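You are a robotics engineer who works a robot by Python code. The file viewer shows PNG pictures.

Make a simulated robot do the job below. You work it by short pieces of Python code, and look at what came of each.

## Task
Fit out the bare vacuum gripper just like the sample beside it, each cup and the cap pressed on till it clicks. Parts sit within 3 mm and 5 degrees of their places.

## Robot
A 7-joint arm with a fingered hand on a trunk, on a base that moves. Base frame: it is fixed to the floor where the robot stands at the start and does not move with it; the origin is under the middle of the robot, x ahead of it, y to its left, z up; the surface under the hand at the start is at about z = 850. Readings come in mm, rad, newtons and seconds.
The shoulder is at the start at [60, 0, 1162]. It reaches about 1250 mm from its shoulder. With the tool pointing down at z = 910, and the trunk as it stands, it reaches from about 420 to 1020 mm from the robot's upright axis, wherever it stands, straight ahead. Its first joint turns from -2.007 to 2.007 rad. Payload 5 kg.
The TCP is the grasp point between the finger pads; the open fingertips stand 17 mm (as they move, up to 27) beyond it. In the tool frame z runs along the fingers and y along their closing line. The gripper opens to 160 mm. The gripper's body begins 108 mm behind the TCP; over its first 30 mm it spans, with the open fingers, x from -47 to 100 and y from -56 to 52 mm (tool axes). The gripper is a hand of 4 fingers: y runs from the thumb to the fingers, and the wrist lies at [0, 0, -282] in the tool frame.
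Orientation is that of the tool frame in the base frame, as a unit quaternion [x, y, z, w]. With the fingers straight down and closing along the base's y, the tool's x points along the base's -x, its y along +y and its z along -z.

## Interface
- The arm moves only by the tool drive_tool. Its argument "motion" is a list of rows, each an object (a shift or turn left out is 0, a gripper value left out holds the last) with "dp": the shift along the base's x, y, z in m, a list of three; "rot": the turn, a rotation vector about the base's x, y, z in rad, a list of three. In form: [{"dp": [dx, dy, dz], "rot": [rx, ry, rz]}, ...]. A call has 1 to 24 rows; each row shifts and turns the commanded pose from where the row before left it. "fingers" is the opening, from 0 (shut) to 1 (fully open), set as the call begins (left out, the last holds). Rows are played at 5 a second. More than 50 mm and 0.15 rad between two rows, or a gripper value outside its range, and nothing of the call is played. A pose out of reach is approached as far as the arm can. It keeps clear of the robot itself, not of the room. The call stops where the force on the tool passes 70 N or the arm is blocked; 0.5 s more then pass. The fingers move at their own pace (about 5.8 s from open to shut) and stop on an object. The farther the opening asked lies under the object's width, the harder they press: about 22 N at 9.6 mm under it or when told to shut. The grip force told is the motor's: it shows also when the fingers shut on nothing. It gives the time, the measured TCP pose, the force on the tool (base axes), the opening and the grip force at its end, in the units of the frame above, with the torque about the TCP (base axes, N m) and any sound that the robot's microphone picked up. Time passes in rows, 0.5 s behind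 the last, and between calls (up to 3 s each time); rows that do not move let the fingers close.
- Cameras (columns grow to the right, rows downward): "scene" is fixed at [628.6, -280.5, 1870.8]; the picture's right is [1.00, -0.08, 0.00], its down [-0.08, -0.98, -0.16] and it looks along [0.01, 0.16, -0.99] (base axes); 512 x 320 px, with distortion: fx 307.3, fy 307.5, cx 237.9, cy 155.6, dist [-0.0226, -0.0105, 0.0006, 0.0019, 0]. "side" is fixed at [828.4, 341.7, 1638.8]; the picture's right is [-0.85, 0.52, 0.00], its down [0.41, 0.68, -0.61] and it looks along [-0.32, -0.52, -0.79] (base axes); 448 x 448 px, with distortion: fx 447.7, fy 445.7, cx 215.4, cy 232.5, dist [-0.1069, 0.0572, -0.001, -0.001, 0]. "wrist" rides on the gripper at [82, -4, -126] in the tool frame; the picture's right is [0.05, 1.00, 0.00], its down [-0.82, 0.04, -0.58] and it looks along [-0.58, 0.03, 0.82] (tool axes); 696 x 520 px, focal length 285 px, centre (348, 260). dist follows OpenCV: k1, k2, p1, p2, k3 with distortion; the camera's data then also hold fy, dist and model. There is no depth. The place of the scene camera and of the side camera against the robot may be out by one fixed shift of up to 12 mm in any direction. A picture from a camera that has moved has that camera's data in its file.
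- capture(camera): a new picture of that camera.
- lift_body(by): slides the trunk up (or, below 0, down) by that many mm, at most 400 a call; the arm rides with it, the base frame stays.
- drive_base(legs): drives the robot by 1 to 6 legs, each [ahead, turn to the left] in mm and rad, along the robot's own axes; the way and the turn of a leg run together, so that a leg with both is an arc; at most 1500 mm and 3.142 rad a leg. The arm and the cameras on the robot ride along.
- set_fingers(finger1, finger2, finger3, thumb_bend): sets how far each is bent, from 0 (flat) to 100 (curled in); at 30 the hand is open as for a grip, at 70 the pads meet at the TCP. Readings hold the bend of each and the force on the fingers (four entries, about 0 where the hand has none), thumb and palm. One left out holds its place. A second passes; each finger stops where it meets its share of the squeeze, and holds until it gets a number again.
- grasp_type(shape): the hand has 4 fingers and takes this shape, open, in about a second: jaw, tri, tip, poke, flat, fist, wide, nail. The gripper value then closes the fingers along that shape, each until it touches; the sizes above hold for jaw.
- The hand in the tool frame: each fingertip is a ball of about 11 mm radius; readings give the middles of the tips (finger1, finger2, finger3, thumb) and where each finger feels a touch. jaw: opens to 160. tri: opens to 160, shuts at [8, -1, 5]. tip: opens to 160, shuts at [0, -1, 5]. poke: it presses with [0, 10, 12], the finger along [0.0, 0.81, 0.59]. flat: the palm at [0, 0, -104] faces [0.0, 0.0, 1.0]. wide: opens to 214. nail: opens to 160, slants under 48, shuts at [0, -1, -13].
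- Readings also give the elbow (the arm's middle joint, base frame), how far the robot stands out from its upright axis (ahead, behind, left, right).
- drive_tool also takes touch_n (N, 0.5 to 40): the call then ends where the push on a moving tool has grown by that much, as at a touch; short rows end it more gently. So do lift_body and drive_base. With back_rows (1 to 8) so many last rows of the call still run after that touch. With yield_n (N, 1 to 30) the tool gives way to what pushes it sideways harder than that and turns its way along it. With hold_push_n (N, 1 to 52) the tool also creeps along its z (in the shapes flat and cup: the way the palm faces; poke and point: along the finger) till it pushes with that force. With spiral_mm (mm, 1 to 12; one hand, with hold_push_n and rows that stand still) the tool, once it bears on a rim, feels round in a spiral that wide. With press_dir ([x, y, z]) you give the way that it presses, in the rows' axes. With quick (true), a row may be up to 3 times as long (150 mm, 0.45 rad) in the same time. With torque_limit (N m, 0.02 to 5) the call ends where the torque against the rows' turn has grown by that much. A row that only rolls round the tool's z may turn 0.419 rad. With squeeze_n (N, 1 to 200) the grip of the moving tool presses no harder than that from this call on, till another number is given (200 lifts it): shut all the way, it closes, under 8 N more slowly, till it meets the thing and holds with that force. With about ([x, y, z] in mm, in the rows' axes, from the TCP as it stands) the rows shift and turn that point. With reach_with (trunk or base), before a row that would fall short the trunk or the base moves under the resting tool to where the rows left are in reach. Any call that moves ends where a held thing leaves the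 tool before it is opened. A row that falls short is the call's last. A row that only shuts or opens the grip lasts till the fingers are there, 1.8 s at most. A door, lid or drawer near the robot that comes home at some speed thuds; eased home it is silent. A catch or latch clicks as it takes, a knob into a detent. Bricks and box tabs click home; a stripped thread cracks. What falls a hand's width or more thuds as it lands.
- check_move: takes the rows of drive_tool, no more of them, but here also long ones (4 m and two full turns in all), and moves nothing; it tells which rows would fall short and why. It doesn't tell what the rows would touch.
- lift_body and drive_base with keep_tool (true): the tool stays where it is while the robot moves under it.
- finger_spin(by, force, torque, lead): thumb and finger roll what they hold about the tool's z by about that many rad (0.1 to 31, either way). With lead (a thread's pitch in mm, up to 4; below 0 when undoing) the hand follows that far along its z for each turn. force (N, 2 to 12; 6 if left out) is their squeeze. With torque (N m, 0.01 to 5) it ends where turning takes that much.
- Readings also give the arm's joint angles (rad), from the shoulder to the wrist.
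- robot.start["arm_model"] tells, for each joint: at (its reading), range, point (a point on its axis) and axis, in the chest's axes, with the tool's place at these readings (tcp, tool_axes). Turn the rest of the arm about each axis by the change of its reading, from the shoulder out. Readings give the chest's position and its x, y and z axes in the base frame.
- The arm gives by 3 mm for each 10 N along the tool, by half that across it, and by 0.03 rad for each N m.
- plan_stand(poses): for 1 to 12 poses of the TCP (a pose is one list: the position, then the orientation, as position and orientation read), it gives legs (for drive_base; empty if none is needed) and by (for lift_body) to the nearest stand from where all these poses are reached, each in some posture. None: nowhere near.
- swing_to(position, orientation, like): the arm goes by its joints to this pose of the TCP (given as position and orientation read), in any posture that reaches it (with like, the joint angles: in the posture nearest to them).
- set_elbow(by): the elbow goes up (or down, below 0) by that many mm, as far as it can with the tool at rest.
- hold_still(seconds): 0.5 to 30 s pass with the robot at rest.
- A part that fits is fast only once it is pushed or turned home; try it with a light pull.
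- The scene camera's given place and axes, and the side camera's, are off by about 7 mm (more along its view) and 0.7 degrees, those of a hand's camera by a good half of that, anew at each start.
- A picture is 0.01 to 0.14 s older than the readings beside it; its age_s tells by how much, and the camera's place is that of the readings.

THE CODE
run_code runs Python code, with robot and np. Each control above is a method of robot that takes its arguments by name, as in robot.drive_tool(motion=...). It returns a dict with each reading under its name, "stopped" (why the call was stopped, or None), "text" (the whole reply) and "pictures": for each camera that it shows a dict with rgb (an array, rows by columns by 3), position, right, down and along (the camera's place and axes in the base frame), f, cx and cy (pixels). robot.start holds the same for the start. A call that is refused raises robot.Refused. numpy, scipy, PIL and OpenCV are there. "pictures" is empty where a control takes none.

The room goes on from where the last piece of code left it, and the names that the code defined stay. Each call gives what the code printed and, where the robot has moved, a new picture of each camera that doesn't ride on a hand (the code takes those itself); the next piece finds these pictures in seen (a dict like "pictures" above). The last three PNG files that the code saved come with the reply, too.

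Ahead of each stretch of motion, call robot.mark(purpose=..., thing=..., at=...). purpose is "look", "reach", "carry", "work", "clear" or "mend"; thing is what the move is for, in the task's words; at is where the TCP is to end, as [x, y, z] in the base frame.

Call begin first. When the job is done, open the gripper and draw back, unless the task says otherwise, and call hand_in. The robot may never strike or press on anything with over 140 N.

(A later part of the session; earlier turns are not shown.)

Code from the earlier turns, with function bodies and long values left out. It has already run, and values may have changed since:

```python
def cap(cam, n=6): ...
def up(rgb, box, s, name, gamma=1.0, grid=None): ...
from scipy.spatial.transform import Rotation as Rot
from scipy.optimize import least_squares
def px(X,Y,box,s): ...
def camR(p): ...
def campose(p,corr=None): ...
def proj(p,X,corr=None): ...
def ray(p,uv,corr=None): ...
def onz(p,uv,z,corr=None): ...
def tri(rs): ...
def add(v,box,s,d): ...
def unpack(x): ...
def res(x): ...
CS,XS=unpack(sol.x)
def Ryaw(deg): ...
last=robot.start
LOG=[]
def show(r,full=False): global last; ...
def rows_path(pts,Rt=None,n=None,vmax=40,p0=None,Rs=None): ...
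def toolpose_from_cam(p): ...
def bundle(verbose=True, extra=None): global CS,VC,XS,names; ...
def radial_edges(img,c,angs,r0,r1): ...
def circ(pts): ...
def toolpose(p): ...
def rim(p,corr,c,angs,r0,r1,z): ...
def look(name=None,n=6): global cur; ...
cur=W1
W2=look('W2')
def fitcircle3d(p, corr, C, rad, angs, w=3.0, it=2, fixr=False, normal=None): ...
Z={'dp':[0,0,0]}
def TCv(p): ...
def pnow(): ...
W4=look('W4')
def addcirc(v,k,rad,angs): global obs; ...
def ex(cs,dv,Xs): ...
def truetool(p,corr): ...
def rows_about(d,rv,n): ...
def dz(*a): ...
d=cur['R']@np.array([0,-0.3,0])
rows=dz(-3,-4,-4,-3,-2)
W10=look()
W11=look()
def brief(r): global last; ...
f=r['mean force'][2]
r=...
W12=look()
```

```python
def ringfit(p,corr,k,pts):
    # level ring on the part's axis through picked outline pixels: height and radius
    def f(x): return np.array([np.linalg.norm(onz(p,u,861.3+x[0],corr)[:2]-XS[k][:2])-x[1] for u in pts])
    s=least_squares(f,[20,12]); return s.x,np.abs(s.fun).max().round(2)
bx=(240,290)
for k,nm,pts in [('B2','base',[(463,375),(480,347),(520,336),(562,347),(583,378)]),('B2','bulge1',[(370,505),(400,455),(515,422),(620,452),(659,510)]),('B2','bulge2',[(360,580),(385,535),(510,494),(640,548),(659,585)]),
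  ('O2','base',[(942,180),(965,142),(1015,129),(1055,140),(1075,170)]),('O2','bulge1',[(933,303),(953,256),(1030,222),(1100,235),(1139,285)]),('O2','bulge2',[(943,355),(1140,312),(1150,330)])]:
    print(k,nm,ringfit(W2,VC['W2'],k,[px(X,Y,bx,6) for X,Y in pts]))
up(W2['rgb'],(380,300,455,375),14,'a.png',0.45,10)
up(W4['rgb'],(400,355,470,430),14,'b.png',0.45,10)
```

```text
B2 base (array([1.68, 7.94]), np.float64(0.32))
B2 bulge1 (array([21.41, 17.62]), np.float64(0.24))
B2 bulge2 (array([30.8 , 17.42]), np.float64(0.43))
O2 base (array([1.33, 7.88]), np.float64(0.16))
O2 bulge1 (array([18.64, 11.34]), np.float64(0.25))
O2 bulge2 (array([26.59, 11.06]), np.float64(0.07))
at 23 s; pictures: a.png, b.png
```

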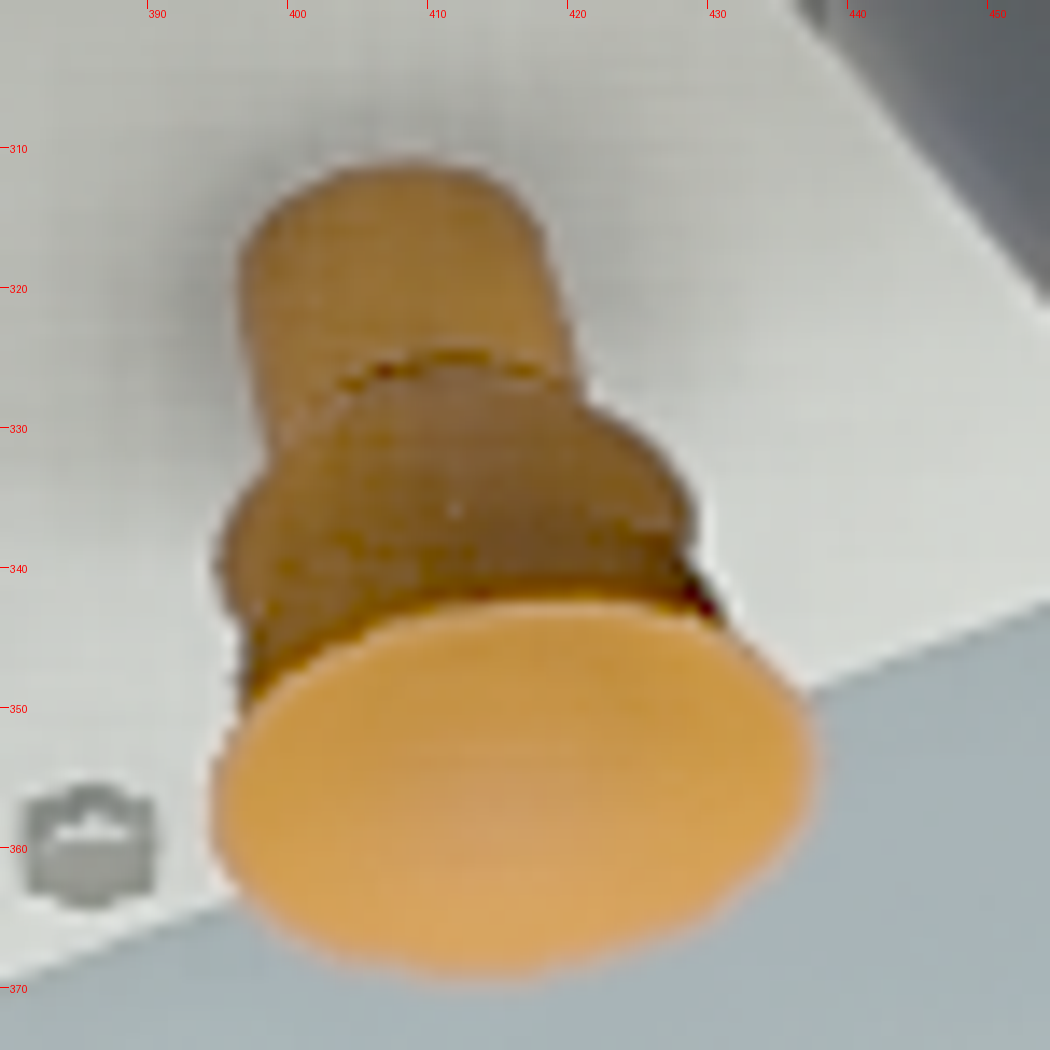

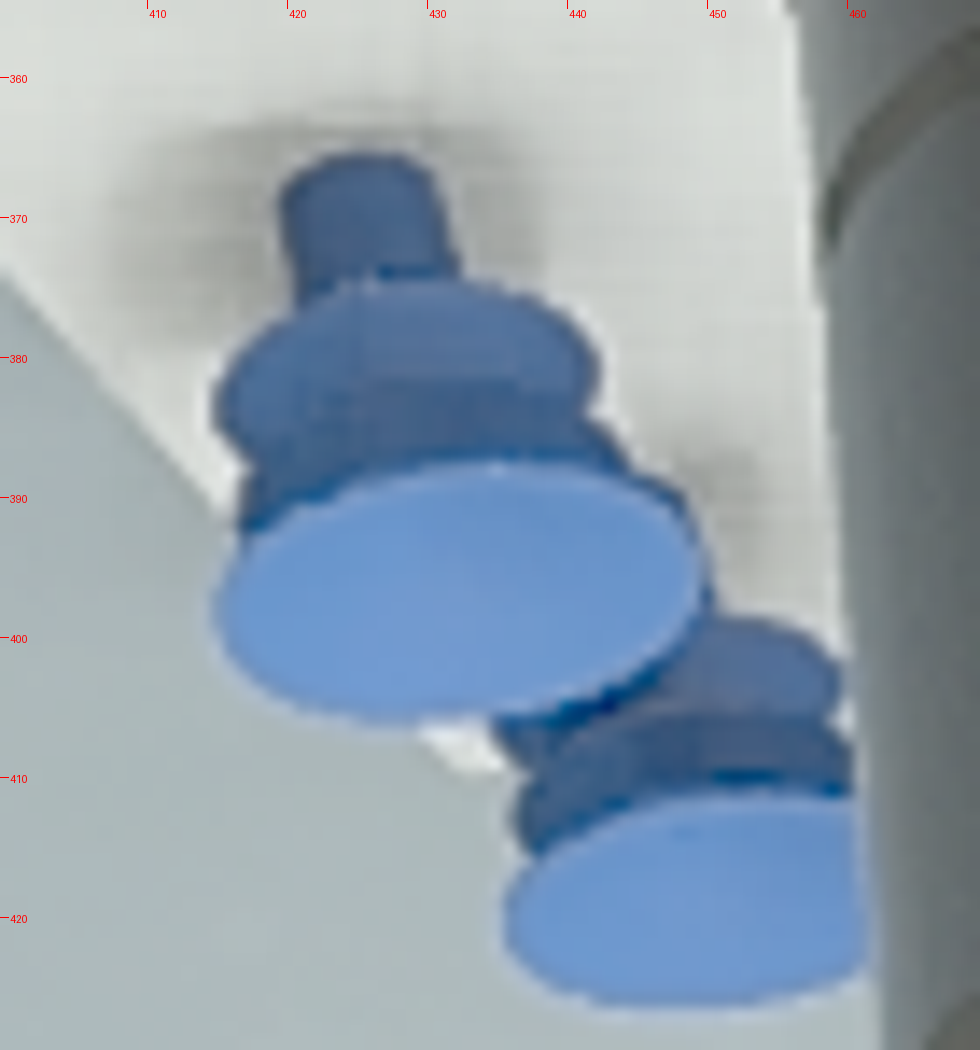

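```python
def arch(p0,p1,up0,up1,bulge=45):
    p0=np.array(p0,float);p1=np.array(p1,float); e=np.array([0,0,1.])
    a=p0+e*up0; b=p1+e*up1; top=max(a[2],b[2])+bulge
    C=[a,np.r_[a[:2],top],np.r_[b[:2],top],b]; t=np.linspace(0,1,300)[:,None]
    B=(1-t)**3*C[0]+3*(1-t)**2*t*C[1]+3*(1-t)*t*t*C[2]+t**3*C[3]
    return np.vstack([p0,B,p1])
def rows_poly(B,rv,n,r0=0.15,r1=0.85):
    s=np.r_[0,np.cumsum(np.linalg.norm(np.diff(B,axis=0),axis=1))]; L=s[-1]
    t=np.arange(n+1)/n; u=0.5*(10*t**3-15*t**4+6*t**5)+0.5*(1-np.cos(np.pi*t))/2
    Q=np.stack([np.interp(u*L,s,B[:,j]) for j in range(3)],1)
    w=np.clip((t-r0)/(r1-r0),0,1); w=(1-np.cos(np.pi*w))/2
    rows=[{'dp':((Q[i+1]-Q[i])/1000).tolist(),'rot':(np.array(rv)*(w[i+1]-w[i])).tolist()} for i in range(n)]
    print('len',round(L),'max step',max(np.linalg.norm(r['dp']) for r in rows).round(4),max(np.linalg.norm(r['rot']) for r in rows).round(3))
    return rows,Q
def Rnow(): return Rot.from_matrix([cur['R'],Rot.from_quat(last['orientation']).as_matrix()]).mean().as_matrix()
PIN=np.array([-0.3,-0.4,5.0])
tgt=np.r_[XS['O1'][:2],882.2]-Rnow()@PIN
p0=np.array([650.8,-217.0,932.2])
rows,Q=rows_poly(arch(p0,tgt,25,45,25),np.zeros(3),17)
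print(tgt); print(Q)
robot.mark(purpose='clear',thing='the cap',at=Q[4].tolist())
brief(robot.drive_tool(motion=[Z],fingers=30/160))
robot.mark(purpose='reach',thing='orange cup',at=tgt.tolist())
show(robot.drive_tool(motion=rows,fingers=41/160))
W13=look('W13')
up(W13['rgb'],(250,170,450,330),6,'a.png',0.6,10)
def intool(p,k,rad,angs,zt):
    return fitcircle3d(TCv(p),CS['W'],[0,-0.5,zt],rad,angs,w=4,it=3)
print(intool(W13,'O1',13.5,[(0,360)],pnow()[2]-894.0))
```

```text
len 296 max step 0.03 0.0
[648.85  -9.98 887.21]
[[ 650.8  -217.    932.2 ]
 [ 650.8  -217.    933.74]
 [ 650.8  -217.    939.21]
 [ 650.8  -217.    949.44]
 [ 650.76 -212.79  963.  ]
 [ 650.58 -193.92  969.32]
 [ 650.36 -170.01  972.47]
 [ 650.1  -142.73  973.61]
 [ 649.82 -113.45  972.82]
 [ 649.54  -83.61  969.91]
 [ 649.27  -54.85  964.42]
 [ 649.03  -29.18  955.27]
 [ 648.87  -11.54  939.47]
 [ 648.85   -9.98  919.69]
 [ 648.85   -9.98  904.45]
 [ 648.85   -9.98  894.22]
 [ 648.85   -9.98  888.75]
 [ 648.85   -9.98  887.21]]
24.9 stop None pos [650.9, -217.2, 930.6] F [0.1, -1.0, 0.2] mean [-0.53, -0.25, -0.89] w 30.1 g 0.0 ff [0.0, 0.0, 0.0, 0.1, 0.0, 0.0] heard None
{'stopped': None, 'time_s': 28.7, 'position': [650.6, -8.8, 886.2], 'orientation': [-0.421, 0.907, 0.015, -0.009], 'wrist_force': [0.2, 0.9, -0.2], 'ft_torque': [-0.01, 0.0, 0.01], 'grip_width': 40.2, 'grasp_force': 0.0, 'bend': [1.0, 60.0, 1.0, 60.0], 'finger forces': [0.1, 0.0, 0.1, 0.0, 0.1, 0.0], 'fingertips': [[30.4, 125.5, -14.4], [-0.6, 31.3, 6.9], [-30.4, 124.0, -14.6], [-0.1, -33.4, 3.8]], "joints allow a turn about the tool's z of": [6.283, -1.396]}
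tcp(cam) [648.87  -9.68 885.93] read [650.6, -8.8, 886.2] tool z [ -30.08   17.68 -999.39] yaw 49.9
(array([ 1.24,  0.56, -7.93]), 13.53, 0.134)
at 29 s; pictures: scene, side, a.png
```

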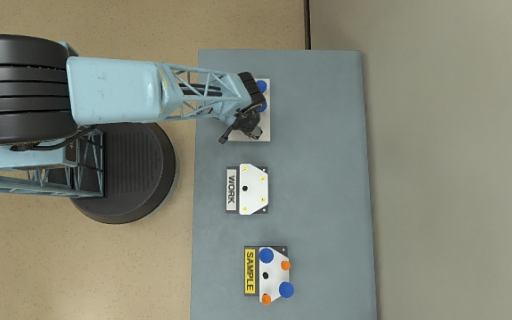

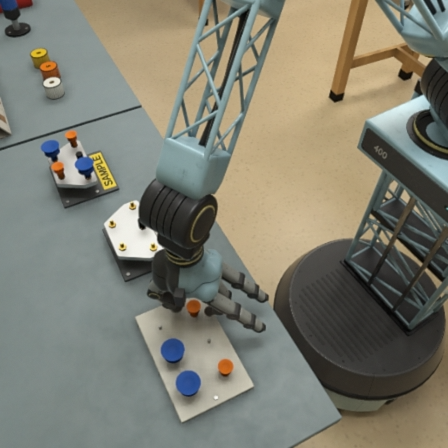

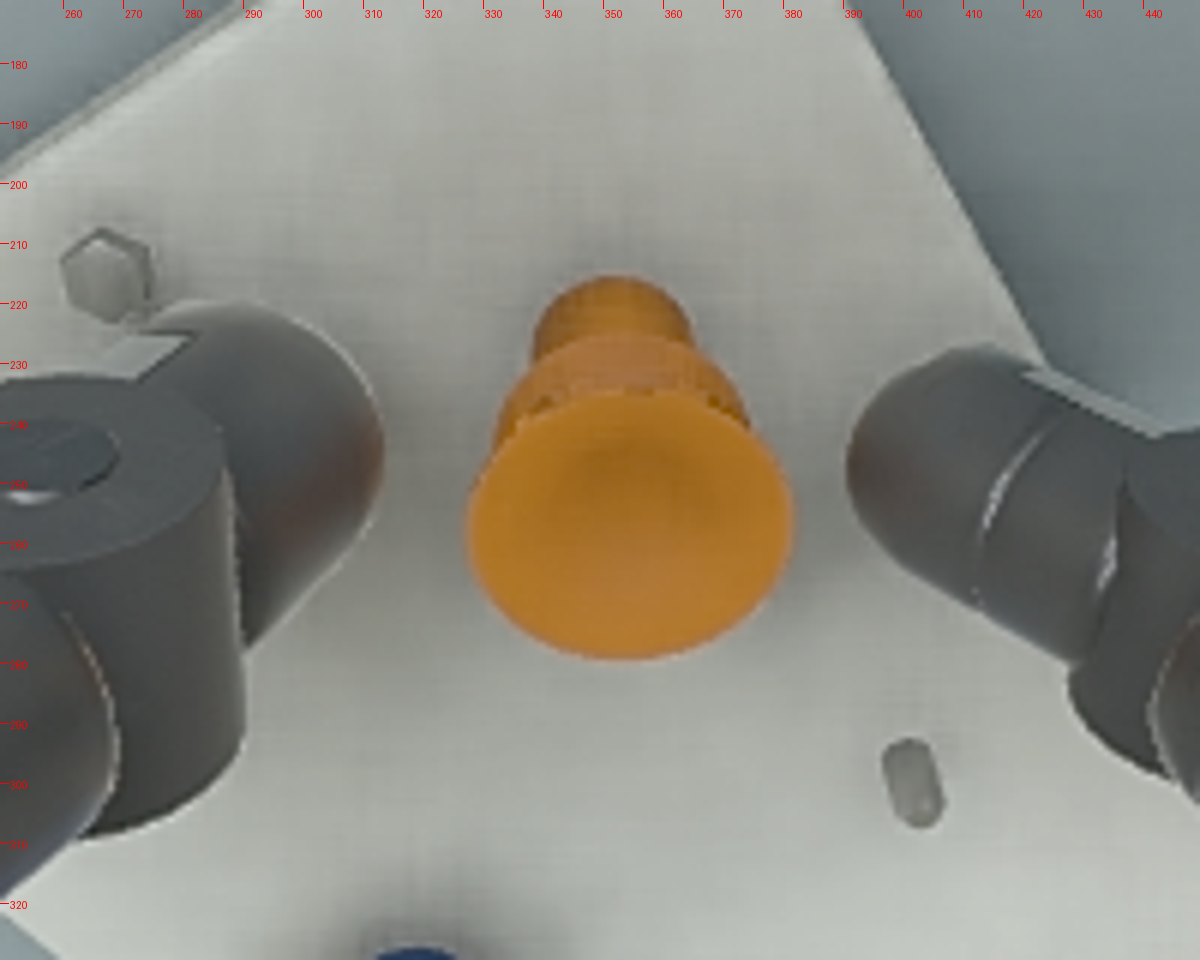

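```python
print('free bottom',intool(W13,'O1',7.9,[(200,340)],24.0))
d=cur['R']@np.array([1.1,0.5,-0.6])/1000
show(robot.drive_tool(motion=[{'dp':d.tolist()}]+[Z]*5,fingers=0.0))
W14=look()
up(W14['rgb'],(250,170,450,330),6,'a.png',0.6,10)
print(intool(W14,'O1',13.5,[(0,360)],-7.3),intool(W14,'O1',7.9,[(200,340)],24.6))
```

```text
free bottom (array([ 0.84, -0.36, 24.  ]), 7.82, 0.047)
{'stopped': None, 'time_s': 30.4, 'position': [649.7, -9.1, 888.0], 'orientation': [-0.422, 0.907, 0.014, -0.01], 'wrist_force': [-0.3, 0.4, 0.6], 'mean force': [-0.26, -0.08, 0.03], 'ft_torque': [0.02, 0.01, 0.01], 'grip_width': 19.5, 'grasp_force': 22.2, 'bend': [12.0, 67.0, 12.0, 65.0], 'finger forces': [0.0, 19.7, 0.0, 0.0, 19.6, 0.0], 'fingertips': [[29.4, 112.6, -4.8], [0.1, 18.4, 6.0], [-30.1, 112.8, -5.1], [-0.7, -21.5, 3.1]], 'touch': [None, [0.3, 9.8, 5.7], None, [0.0, -12.5, 3.4]], "joints allow a turn about the tool's z of": [6.283, -1.396]}
tcp(cam) [648.89  -8.63 886.49] read [649.7, -9.1, 888.0] tool z [ -27.83   16.88 -999.47] yaw 49.95
(array([-0.44, -0.85, -7.3 ]), 13.71, 0.112) (array([-0.79, -1.5 , 24.6 ]), 8.04, 0.046)
at 30 s; pictures: scene, side, a.png
```

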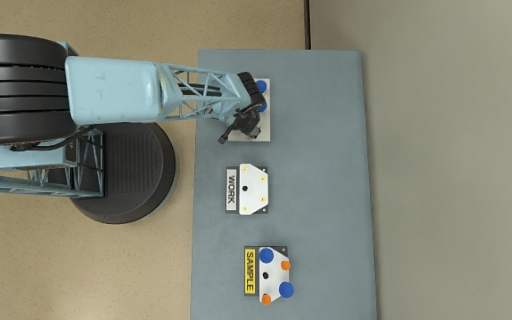

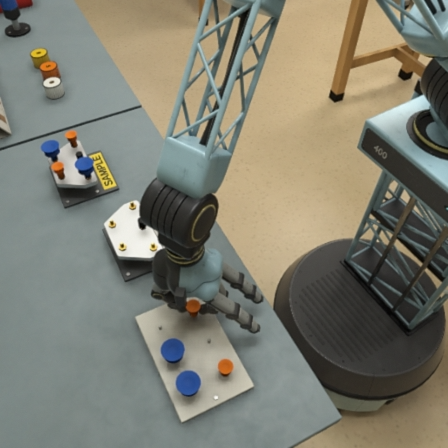

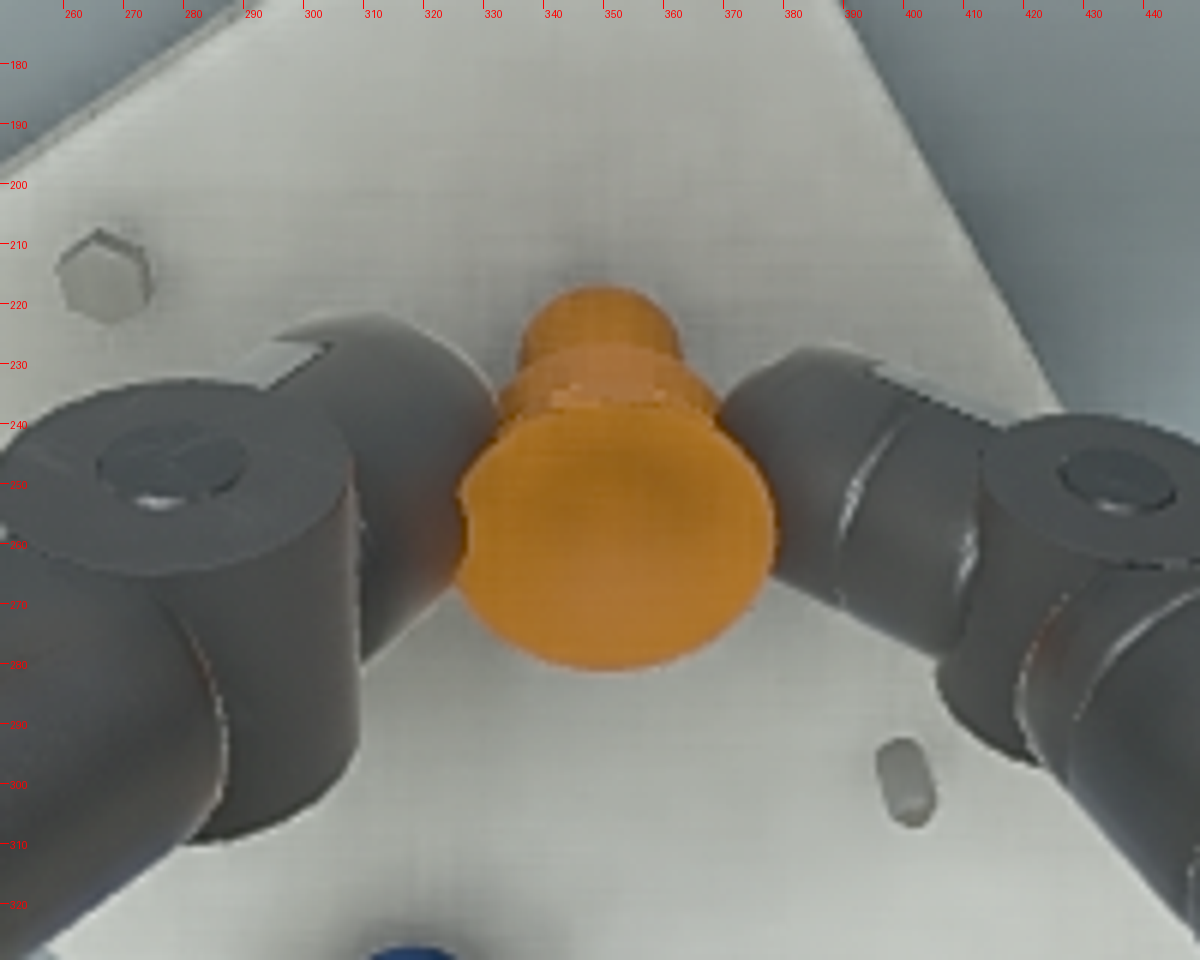

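```python
def level_rv(R,ax):
    a=R@np.array(ax,float); a/=np.linalg.norm(a); return np.cross(a,[0,0,-1.])
R=Rnow(); rv=level_rv(R,[0,-0.021,1]); Rn=Rot.from_rotvec(rv).as_matrix()@R
b=np.array([-0.6,-1.5,24.3])
tgt=np.r_[XS['FLm'][:2],925.5+5]-Rn@b
rows,Q=rows_poly(arch([649.1,-9.2,886.9],tgt,30,8,28),rv,14,0.3,0.9)
robot.mark(purpose='carry',thing='orange cup',at=(tgt-[0,0,17]).tolist())
show(robot.drive_tool(motion=rows))
W15=look('W15'); print(tgt)
up(W15['rgb'],(230,90,470,300),5,'a.png',0.6,10)
print(intool(W15,'O1',13.5,[(200,340),(20,160)],-7.6),fitcircle3d(TCv(W15),CS['W'],b,7.9,[(200,340)],fixr=True))
for k in ['NRt','NMt','FRt','FLm','NLm']: print(k,proj(W15,XS[k],CS['W']))
```

```text
len 260 max step 0.0316 0.002
{'stopped': None, 'time_s': 33.6, 'position': [707.4, -188.4, 954.7], 'orientation': [-0.422, 0.907, 0.008, -0.005], 'wrist_force': [0.2, -0.7, -0.5], 'ft_torque': [-0.02, -0.03, 0.0], 'grip_width': 19.5, 'grasp_force': 22.0, 'bend': [23.0, 67.0, 23.0, 65.0], 'finger forces': [0.0, 19.6, 0.0, 0.0, 19.6, 0.0], 'fingertips': [[30.0, 99.0, 3.1], [0.1, 18.4, 6.0], [-29.9, 98.8, 2.9], [-0.7, -21.5, 3.1]], 'touch': [None, [1.1, 10.3, 6.1], None, [-0.2, -11.8, 4.0]], "joints allow a turn about the tool's z of": [6.283, -1.047]}
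tcp(cam) [ 706.71 -188.12  953.79] read [707.4, -188.4, 954.7] tool z [ -15.66   12.9  -999.79] yaw 49.96
[ 708.07 -188.17  954.83]
(array([-0.15, -1.  , -7.6 ]), 13.7, 0.117) (array([-0.34, -1.58, 24.3 ]), 7.9, 0.047)
NRt [341.24 -17.33]
NMt [407.84 125.59]
FRt [278.69 130.87]
FLm [347.46 218.13]
NLm [444.77 208.95]
at 34 s; pictures: scene, side, a.png
```

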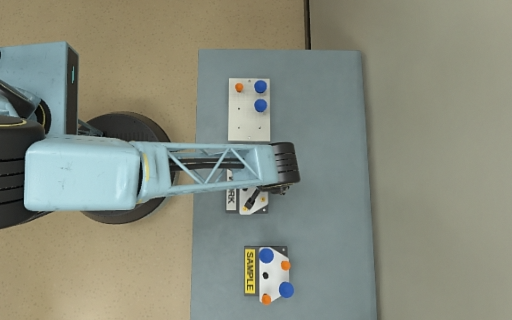

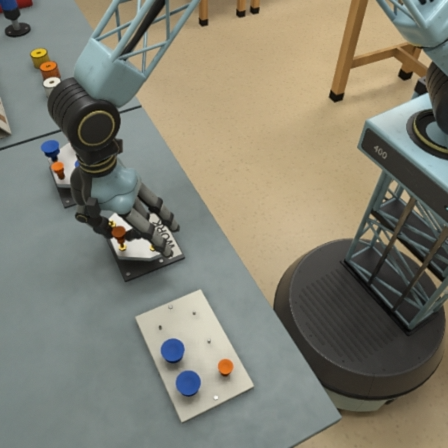

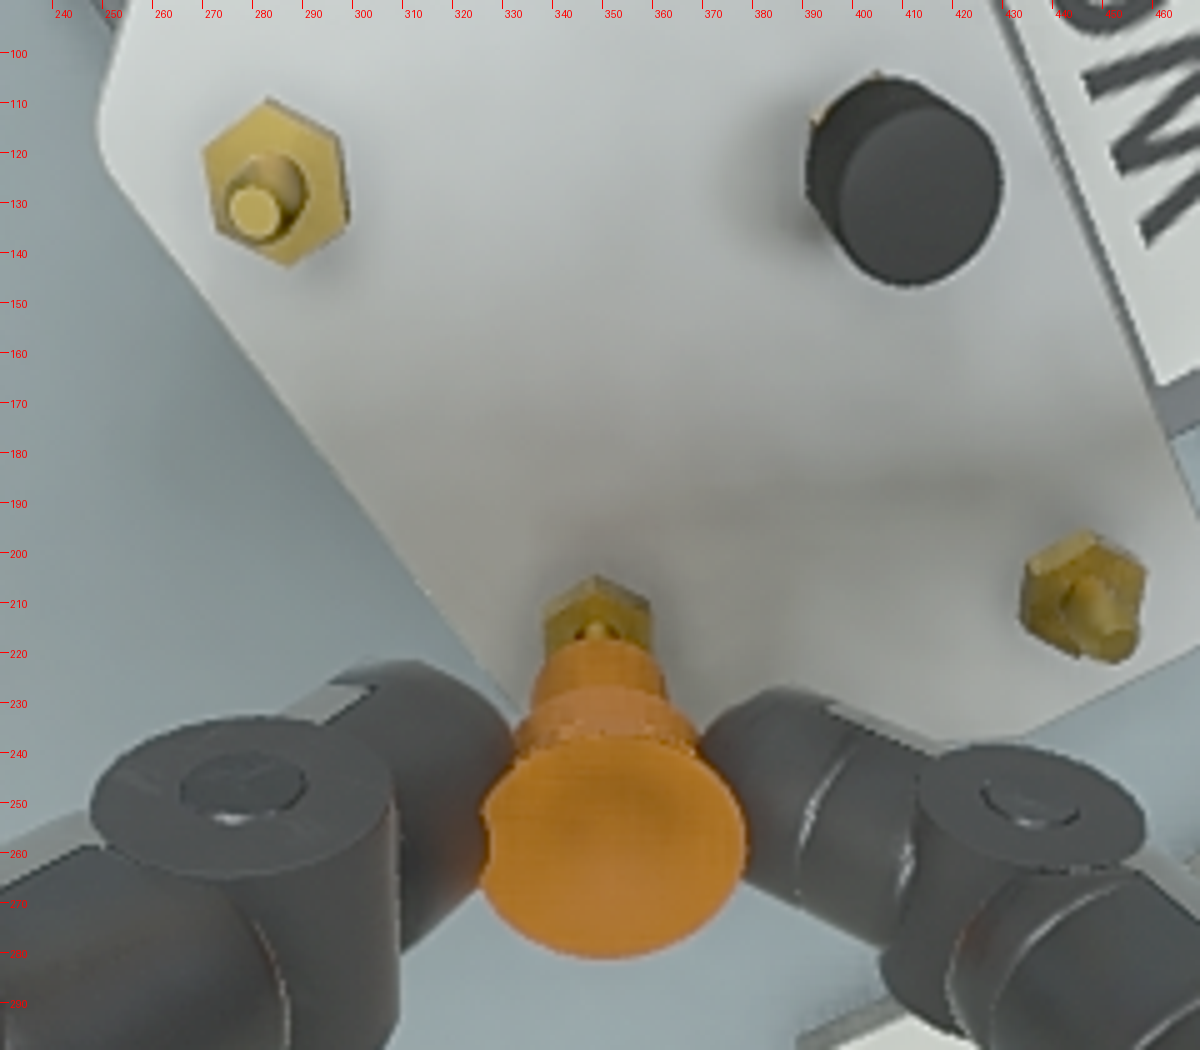

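```python
vtx=onz(W4,(348.8,198.4),910.4,VC['W4'])-np.r_[XS['NMt'][:2],0]; print('vertex offset',vtx, onz(W4,px(240,818,(225,100),8),910.4,VC['W4'])-np.r_[XS['FRt'][:2],0])
BARB={k:XS[k+'m'][:2].copy() for k in('NR','NM','NL','FR','FL')}
def T(k): return np.r_[BARB[k],925.5]
def V(k): return np.r_[BARB[k],0]+vtx
def localise(p,pts):
    def f(x):
        r=[(proj(p,X,CS['W']+x)-np.array(uv))/0.3 for X,uv in pts]
        r+= [x[:3]/0.6,x[3:]/0.0015,(p['tcp']+camR(p)@x[:3]-np.array(p['r']['position']))/0.6]
        return np.concatenate(r)
    s=least_squares(f,np.zeros(6),x_scale='jac'); print('resid px',s.fun[:2*len(pts)]*0.3)
    p['corr']=CS['W']+s.x
    return truetool(p,p['corr'])
bx=(230,90)
t,Rt=localise(W15,[(T('FR'),px(255,211,bx,5)),(T('NL'),px(1118,643,bx,5)),(V('FL'),px(597,575,bx,5)),(V('NL'),px(1090,530,bx,5)),(V('FR'),px(269,96,bx,5))])
b=np.array([-0.34,-1.58,24.3]); print(t,'bottom',t+Rt@b,'delta',T('FL')-(t+Rt@b))
print('cap top',fitcircle3d(W15,W15['corr'],np.r_[BARB['NM'],933.0],7.9,[(-40,130)]))
```

```text
vertex offset [ -4.99  -6.89 910.4 ] [ -5.22  -6.71 910.4 ]
resid px [ 0.32  0.29 -0.44  0.38 -0.1   0.12  0.02 -0.48 -0.01 -0.48]
[ 707.33 -189.04  953.57] bottom [ 708.38 -189.53  929.24] delta [ 0.84  1.18 -3.74]
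cap top (array([ 651.5 , -215.46,  933.  ]), 7.89, 0.037)
at 34 s; pictures: none, as the robot has not moved
```

```python
def insert(thing,dxy,gap,zseat,push=20):
    robot.mark(purpose='work',thing=thing,at=[float(t[0]+dxy[0]),float(t[1]+dxy[1]),float(zseat-2)])
    tot=gap+12.2+2.0
    first=min(1.5,max(0,gap-2.5)); rest=tot-first
    w=np.array([0.6,1,1.15,1.15,1]); w=w/w.sum()*rest
    rows=[{'dp':[dxy[0]/1000,dxy[1]/1000,-first/1000]}]+dz(*(-w))
    r=brief(robot.drive_tool(motion=rows,touch_n=7))
    if r['position'][2]>zseat+3.5: print('not at the seat'); return False
    r=brief(robot.drive_tool(motion=[Z]*7,hold_push_n=push,press_dir=[0,0,-1]))
    return bool(r.get('heard'))
ok=insert('orange cup',(0.8,1.1),3.7,913.3+24.3)
W16=look()
up(W16['rgb'],(270,180,430,310),6,'a.png',0.6,10)
```

```text
35.1 stop None pos [708.6, -187.6, 939.1] F [-0.1, 0.4, 4.2] mean None w 19.5 g 21.9 ff [0.1, 20.3, 0.0, 0.0, 20.2, 0.0] heard None
36.7 stop None pos [708.5, -187.0, 937.3] F [0.4, -1.1, 19.0] mean [0.69, -0.28, 15.83] w 20.4 g 21.5 ff [0.0, 24.6, 0.0, 0.0, 25.1, 0.0] heard snap
tcp(cam) [ 709.23 -186.82  936.14] read [708.5, -187.0, 937.3] tool z [  -8.83   10.26 -999.91] yaw 50.0
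at 37 s; pictures: scene, side, a.png
```

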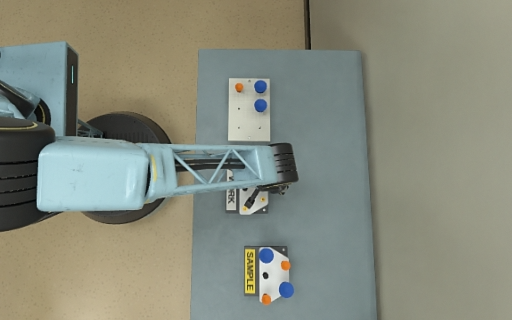

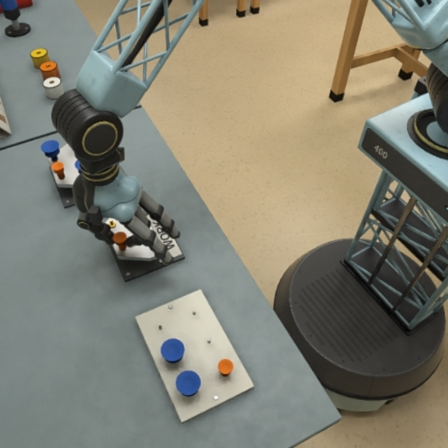

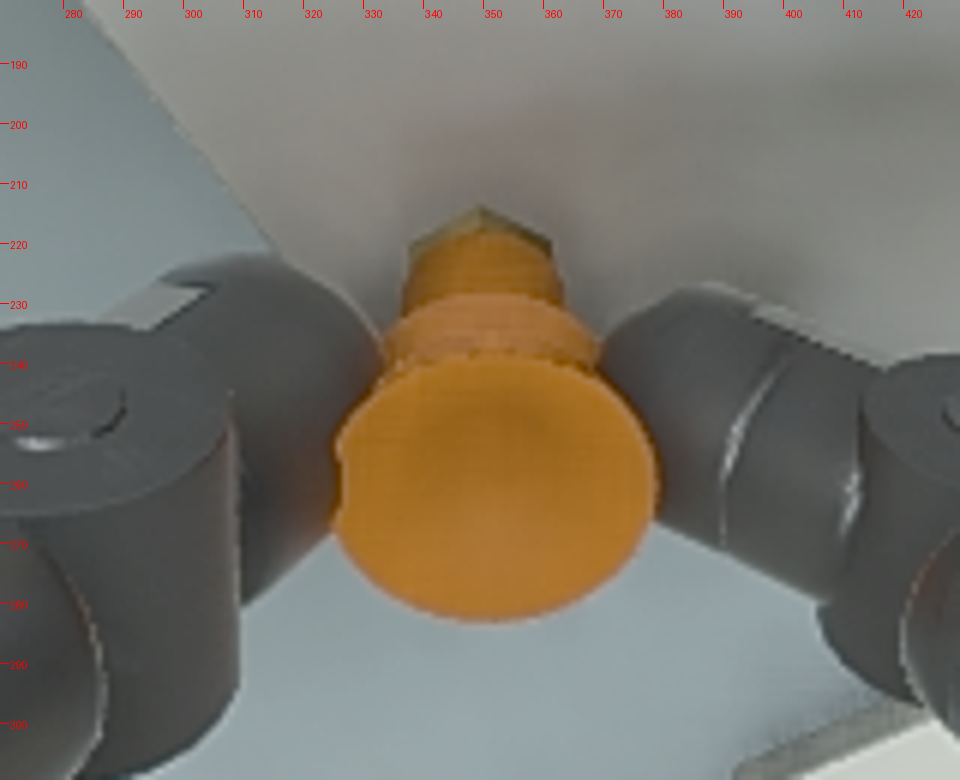

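```python
def pull(total):
    r=brief(robot.drive_tool(motion=dz(total*.35,total*.42,total*.23,0,0)))
    for i in range(2):
        f=r['mean force'][2]
        if r.get('heard') or f<-2: break
        r=brief(robot.drive_tool(motion=dz(min(2.5,(f+3)*0.5),0,0)))
    return r
pull(9.7)
W17=look()
up(W17['rgb'],(270,180,430,310),6,'a.png',0.6,10)
```

```text
37.8 stop None pos [708.6, -188.1, 938.0] F [0.2, 1.0, 0.9] mean [-0.13, 0.64, 1.18] w 20.0 g 21.5 ff [0.1, 21.4, 0.0, 0.0, 20.8, 0.0] heard None
38.5 stop None pos [708.6, -188.1, 938.4] F [-0.2, 2.3, -4.6] mean [-0.02, 0.49, -4.06] w 20.1 g 22.0 ff [0.1, 19.9, 0.1, 0.0, 19.3, 0.0] heard None
tcp(cam) [ 708.37 -187.52  938.59] read [708.6, -188.1, 938.4] tool z [ -13.91   13.11 -999.82] yaw 49.93
at 39 s; pictures: scene, side, a.png
```

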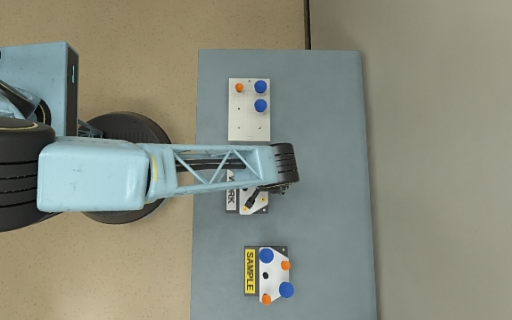

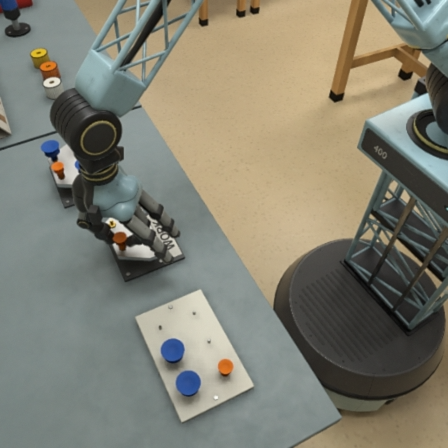

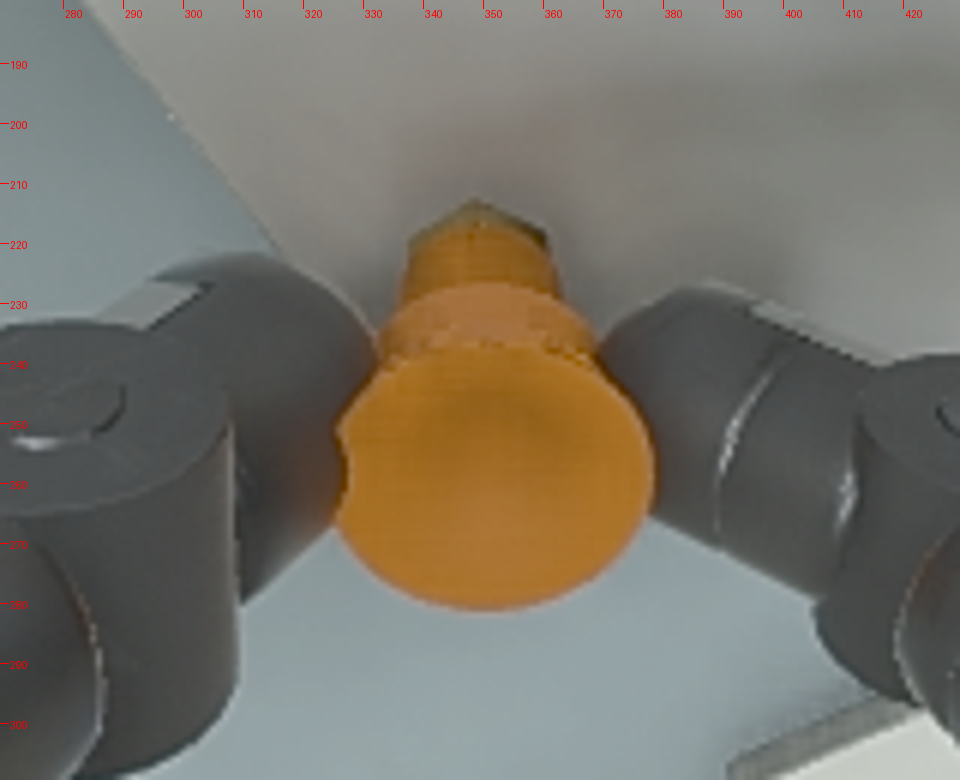

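```python
def Rtool(yaw,tilt=0.021): return Ryaw(yaw)@Rot.from_rotvec([-tilt,0,0]).as_matrix()
print(Rtool(50)[:,2]*1000)
def release_and_reach(thing0,open0,thing1,k,zball,yaw,open1,up0,up1,n,bulge=25):
    global cur
    robot.mark(purpose='clear',thing=thing0,at=(np.array(last['position'])+[0,0,up0]).tolist())
    r=brief(robot.drive_tool(motion=[Z],fingers=open0/160))
    assert r['grip_width']>open0-4 and not r.get('heard')
    look(n=1)
    Rn=Rtool(yaw); rv=Rot.from_matrix(Rn@Rnow().T).as_rotvec()
    tgt=np.r_[XS[k][:2],zball]-Rn@PIN
    rows,Q=rows_poly(arch(pnow(),tgt,up0,up1,bulge),rv,n,0.22,0.78)
    robot.mark(purpose='reach',thing=thing1,at=tgt.tolist()); print('tgt',tgt)
    show(robot.drive_tool(motion=rows,fingers=open1/160))
PIN=np.array([-0.3,-0.7,5.0])
release_and_reach('orange cup',41,'orange cup','O2',882.0,35,41,30,42,19)
W18=look('W18')
up(W18['rgb'],(250,170,450,330),6,'a.png',0.6,10)
zt=pnow()[2]-894.0
print(intool(W18,'O2',13.5,[(0,360)],zt),intool(W18,'O2',7.9,[(200,340)],zt+32))
```

```text
[ -16.09   13.5  -999.78]
40.6 stop None pos [708.7, -188.1, 938.3] F [-0.1, 0.2, 0.0] mean [-0.16, 0.07, 0.17] w 41.9 g 0.0 ff [0.0, 0.1, 0.1, 0.0, 0.1, 0.0] heard None
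tcp(cam) [ 708.55 -187.5   938.41] read [708.7, -188.1, 938.3] tool z [ -12.45   12.45 -999.84] yaw 49.93
len 405 max step 0.0367 0.038
tgt [659.84 120.09 887.01]
{'stopped': None, 'time_s': 44.7, 'position': [658.5, 119.0, 888.8], 'orientation': [-0.3, 0.954, 0.011, -0.003], 'wrist_force': [0.3, -0.4, 0.5], 'ft_torque': [0.01, -0.02, 0.04], 'grip_width': 41.6, 'grasp_force': 0.1, 'bend': [3.0, 60.0, 2.0, 60.0], 'finger forces': [0.0, 0.0, 0.0, 0.0, 0.0, 0.0], 'fingertips': [[29.6, 121.4, -12.0], [0.1, 31.2, 6.2], [-30.1, 125.1, -15.2], [0.7, -34.0, 3.2]], "joints allow a turn about the tool's z of": [5.934, -1.92]}
tcp(cam) [656.28 120.02 886.3 ] read [658.5, 119.0, 888.8] tool z [ -11.35   19.86 -999.74] yaw 35.19
(array([-0.93, -0.47, -6.45]), 13.48, 0.069) (array([-1.3 , -1.06, 25.55]), 7.87, 0.031)
at 45 s; pictures: scene, side, a.png
```

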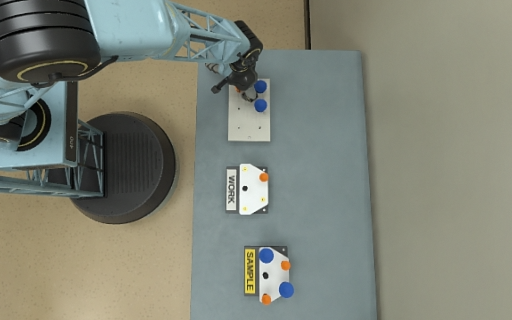

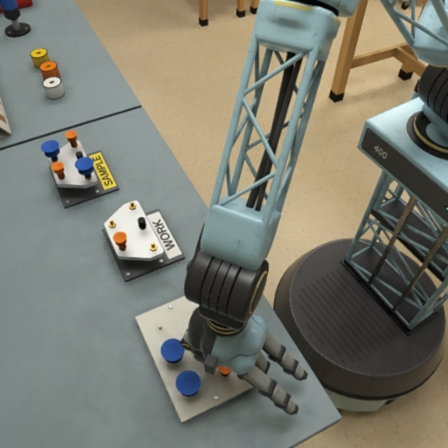

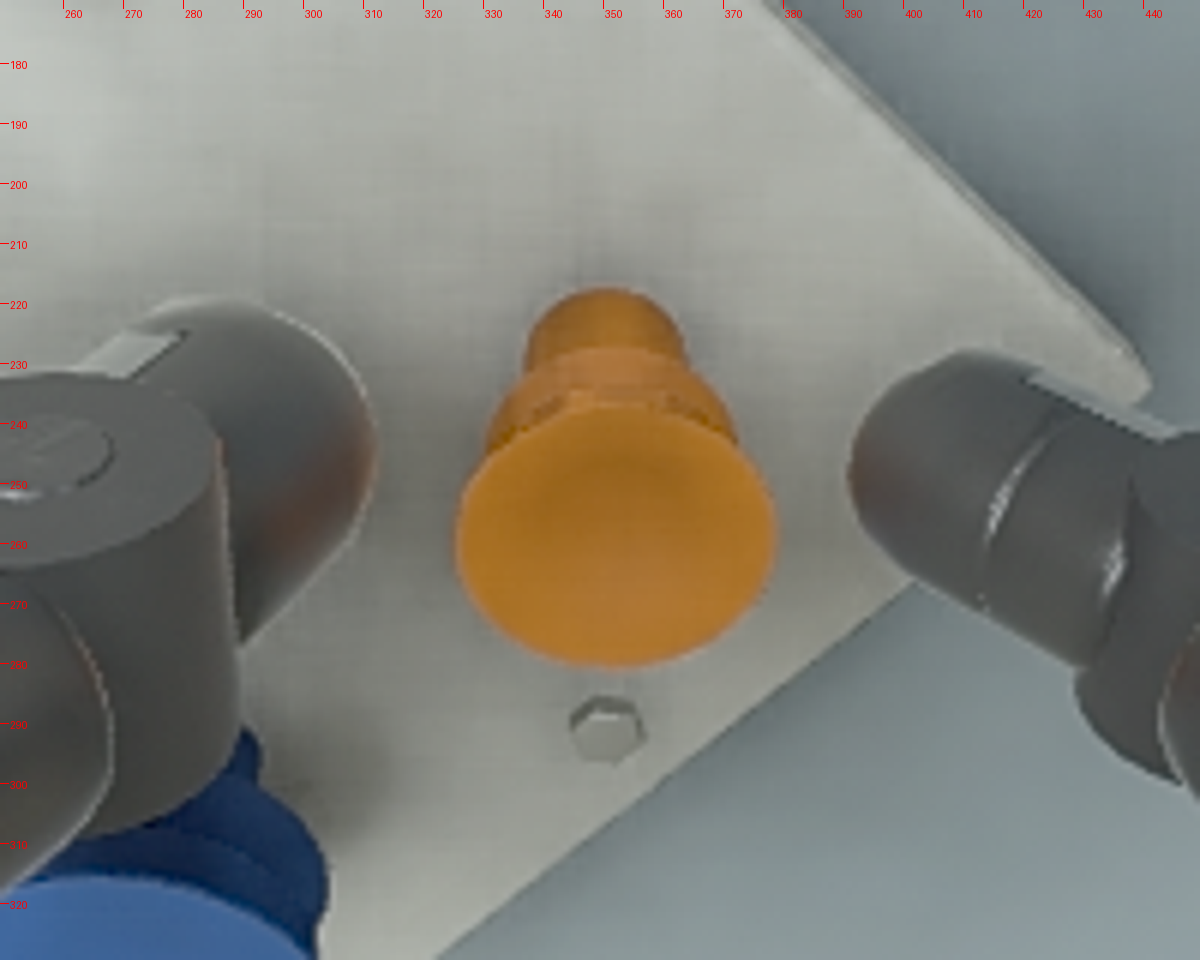

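```python
d=cur['R']@np.array([-0.8,0.1,0.7])/1000
show(robot.drive_tool(motion=[{'dp':d.tolist()}]+[Z]*5,fingers=0.0))
W19=look()
top=intool(W19,'O2',13.5,[(200,340),(20,160)],-7.3); bot=fitcircle3d(TCv(W19),CS['W'],[-0.5,-1.3,24.6],7.9,[(200,340)],fixr=True); print(top,bot)
assert 18<last['grip_width']<22 and last['grasp_force']>15
R=Rnow(); rv=level_rv(R,[0,(bot[0][1]-top[0][1])/32,1]); Rn=Rot.from_rotvec(rv).as_matrix()@R
b=bot[0]
tgt=T('NR')+[0,0,5]-Rn@b
p0=np.r_[XS['O2'][:2],862.1]-R@b; print('p0',p0,pnow())
rows,Q=rows_poly(arch((p0+pnow())/2,tgt,30,15,35),rv,20,0.3,0.9)
robot.mark(purpose='carry',thing='orange cup',at=(tgt-[0,0,17]).tolist())
show(robot.drive_tool(motion=rows))
W20=look('W20'); print(tgt)
up(W20['rgb'],(250,170,450,370),6,'a.png',0.6,10)
print(intool(W20,'O1',13.5,[(200,340),(20,160)],-7.3),fitcircle3d(TCv(W20),CS['W'],b,7.9,[(200,340)],fixr=True))
for k in BARB: print(k,proj(W20,T(k),CS['W']),proj(W20,V(k),CS['W']))
```

```text
{'stopped': None, 'time_s': 46.4, 'position': [659.6, 120.0, 886.9], 'orientation': [-0.3, 0.954, 0.01, -0.003], 'wrist_force': [0.6, 0.1, -0.4], 'mean force': [0.14, 0.02, -0.05], 'ft_torque': [0.02, -0.01, -0.01], 'grip_width': 16.5, 'grasp_force': 22.1, 'bend': [10.0, 66.0, 10.0, 65.0], 'finger forces': [0.0, 20.9, 0.1, 0.1, 20.6, 0.0], 'fingertips': [[29.9, 114.2, -5.5], [-0.6, 18.6, 6.2], [-29.6, 114.3, -7.0], [-0.5, -21.0, 4.2]], 'touch': [None, [-0.5, 9.9, 6.0], None, [-1.0, -11.8, 4.2]], "joints allow a turn about the tool's z of": [5.934, -1.92]}
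tcp(cam) [659.58 119.69 886.37] read [659.6, 120.0, 886.9] tool z [  -9.49   18.99 -999.77] yaw 34.99
(array([-0.76, -0.62, -7.3 ]), 13.64, 0.126) (array([-0.9 , -1.45, 24.6 ]), 7.9, 0.029)
Traceback (most recent call last):
  File "code33", line 6, in <module>
    assert 18<last['grip_width']<22 and last['grasp_force']>15
           ^^^^^^^^^^^^^^^^^^^^^^^^^^^^^^^^^^^^^^^^^^^^^^^^^^^
AssertionError
at 46 s; pictures: scene, side
```

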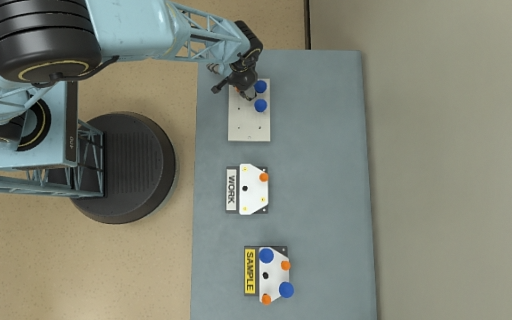

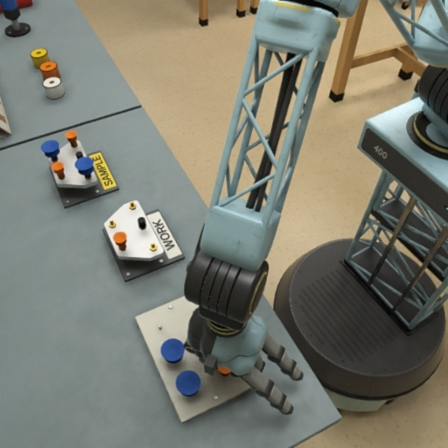

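```python
R=Rnow(); rv=level_rv(R,[0,-0.023,1]); Rn=Rot.from_rotvec(rv).as_matrix()@R
b=bot[0]
tgt=T('NR')+[0,0,5]-Rn@b
p0=np.r_[XS['O2'][:2],862.1]-R@b; print('p0',p0,pnow())
rows,Q=rows_poly(arch((p0+pnow())/2,tgt,30,15,35),rv,20,0.3,0.9)
robot.mark(purpose='carry',thing='orange cup',at=(tgt-[0,0,17]).tolist())
show(robot.drive_tool(motion=rows))
W20=look('W20'); print(tgt)
up(W20['rgb'],(250,170,450,370),6,'a.png',0.6,10)
print(intool(W20,'O1',13.5,[(200,340),(20,160)],-7.3),fitcircle3d(TCv(W20),CS['W'],b,7.9,[(200,340)],fixr=True))
for k in BARB: print(k,proj(W20,T(k),CS['W']),proj(W20,V(k),CS['W']))
```

```text
p0 [659.12 120.   886.72] [659.59 119.85 886.63]
len 471 max step 0.0403 0.0
{'stopped': None, 'time_s': 50.8, 'position': [647.4, -274.6, 955.6], 'orientation': [-0.3, 0.954, 0.011, -0.003], 'wrist_force': [-0.2, 0.9, -0.4], 'ft_torque': [-0.01, 0.02, 0.05], 'grip_width': 16.5, 'grasp_force': 22.0, 'bend': [17.0, 66.0, 27.0, 65.0], 'finger forces': [0.0, 20.5, 0.0, 0.0, 20.4, 0.0], 'fingertips': [[30.2, 103.9, 1.0], [-0.6, 18.6, 6.2], [-30.4, 95.8, 3.6], [-0.5, -21.0, 4.2]], 'touch': [None, [-0.3, 11.1, 5.9], None, [-1.1, -12.1, 4.5]], "joints allow a turn about the tool's z of": [6.283, -1.222]}
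tcp(cam) [ 645.28 -273.82  955.89] read [647.4, -274.6, 955.6] tool z [ -11.16   19.54 -999.75] yaw 35.1
[ 645.21 -274.95  955.13]
(array([-0.57, -0.69, -7.3 ]), 13.7, 0.124) (array([-0.69, -1.53, 24.6 ]), 7.9, 0.059)
NR [348.24 223.8 ] [344.01 201.02]
NM [411.42 275.36] [405.38 253.41]
NL [460.65 315.53] [453.65 294.6 ]
FR [324.94 296.34] [322.19 274.65]
FL [384.58 334.91] [380.27 314.38]
at 51 s; pictures: scene, side, a.png
```

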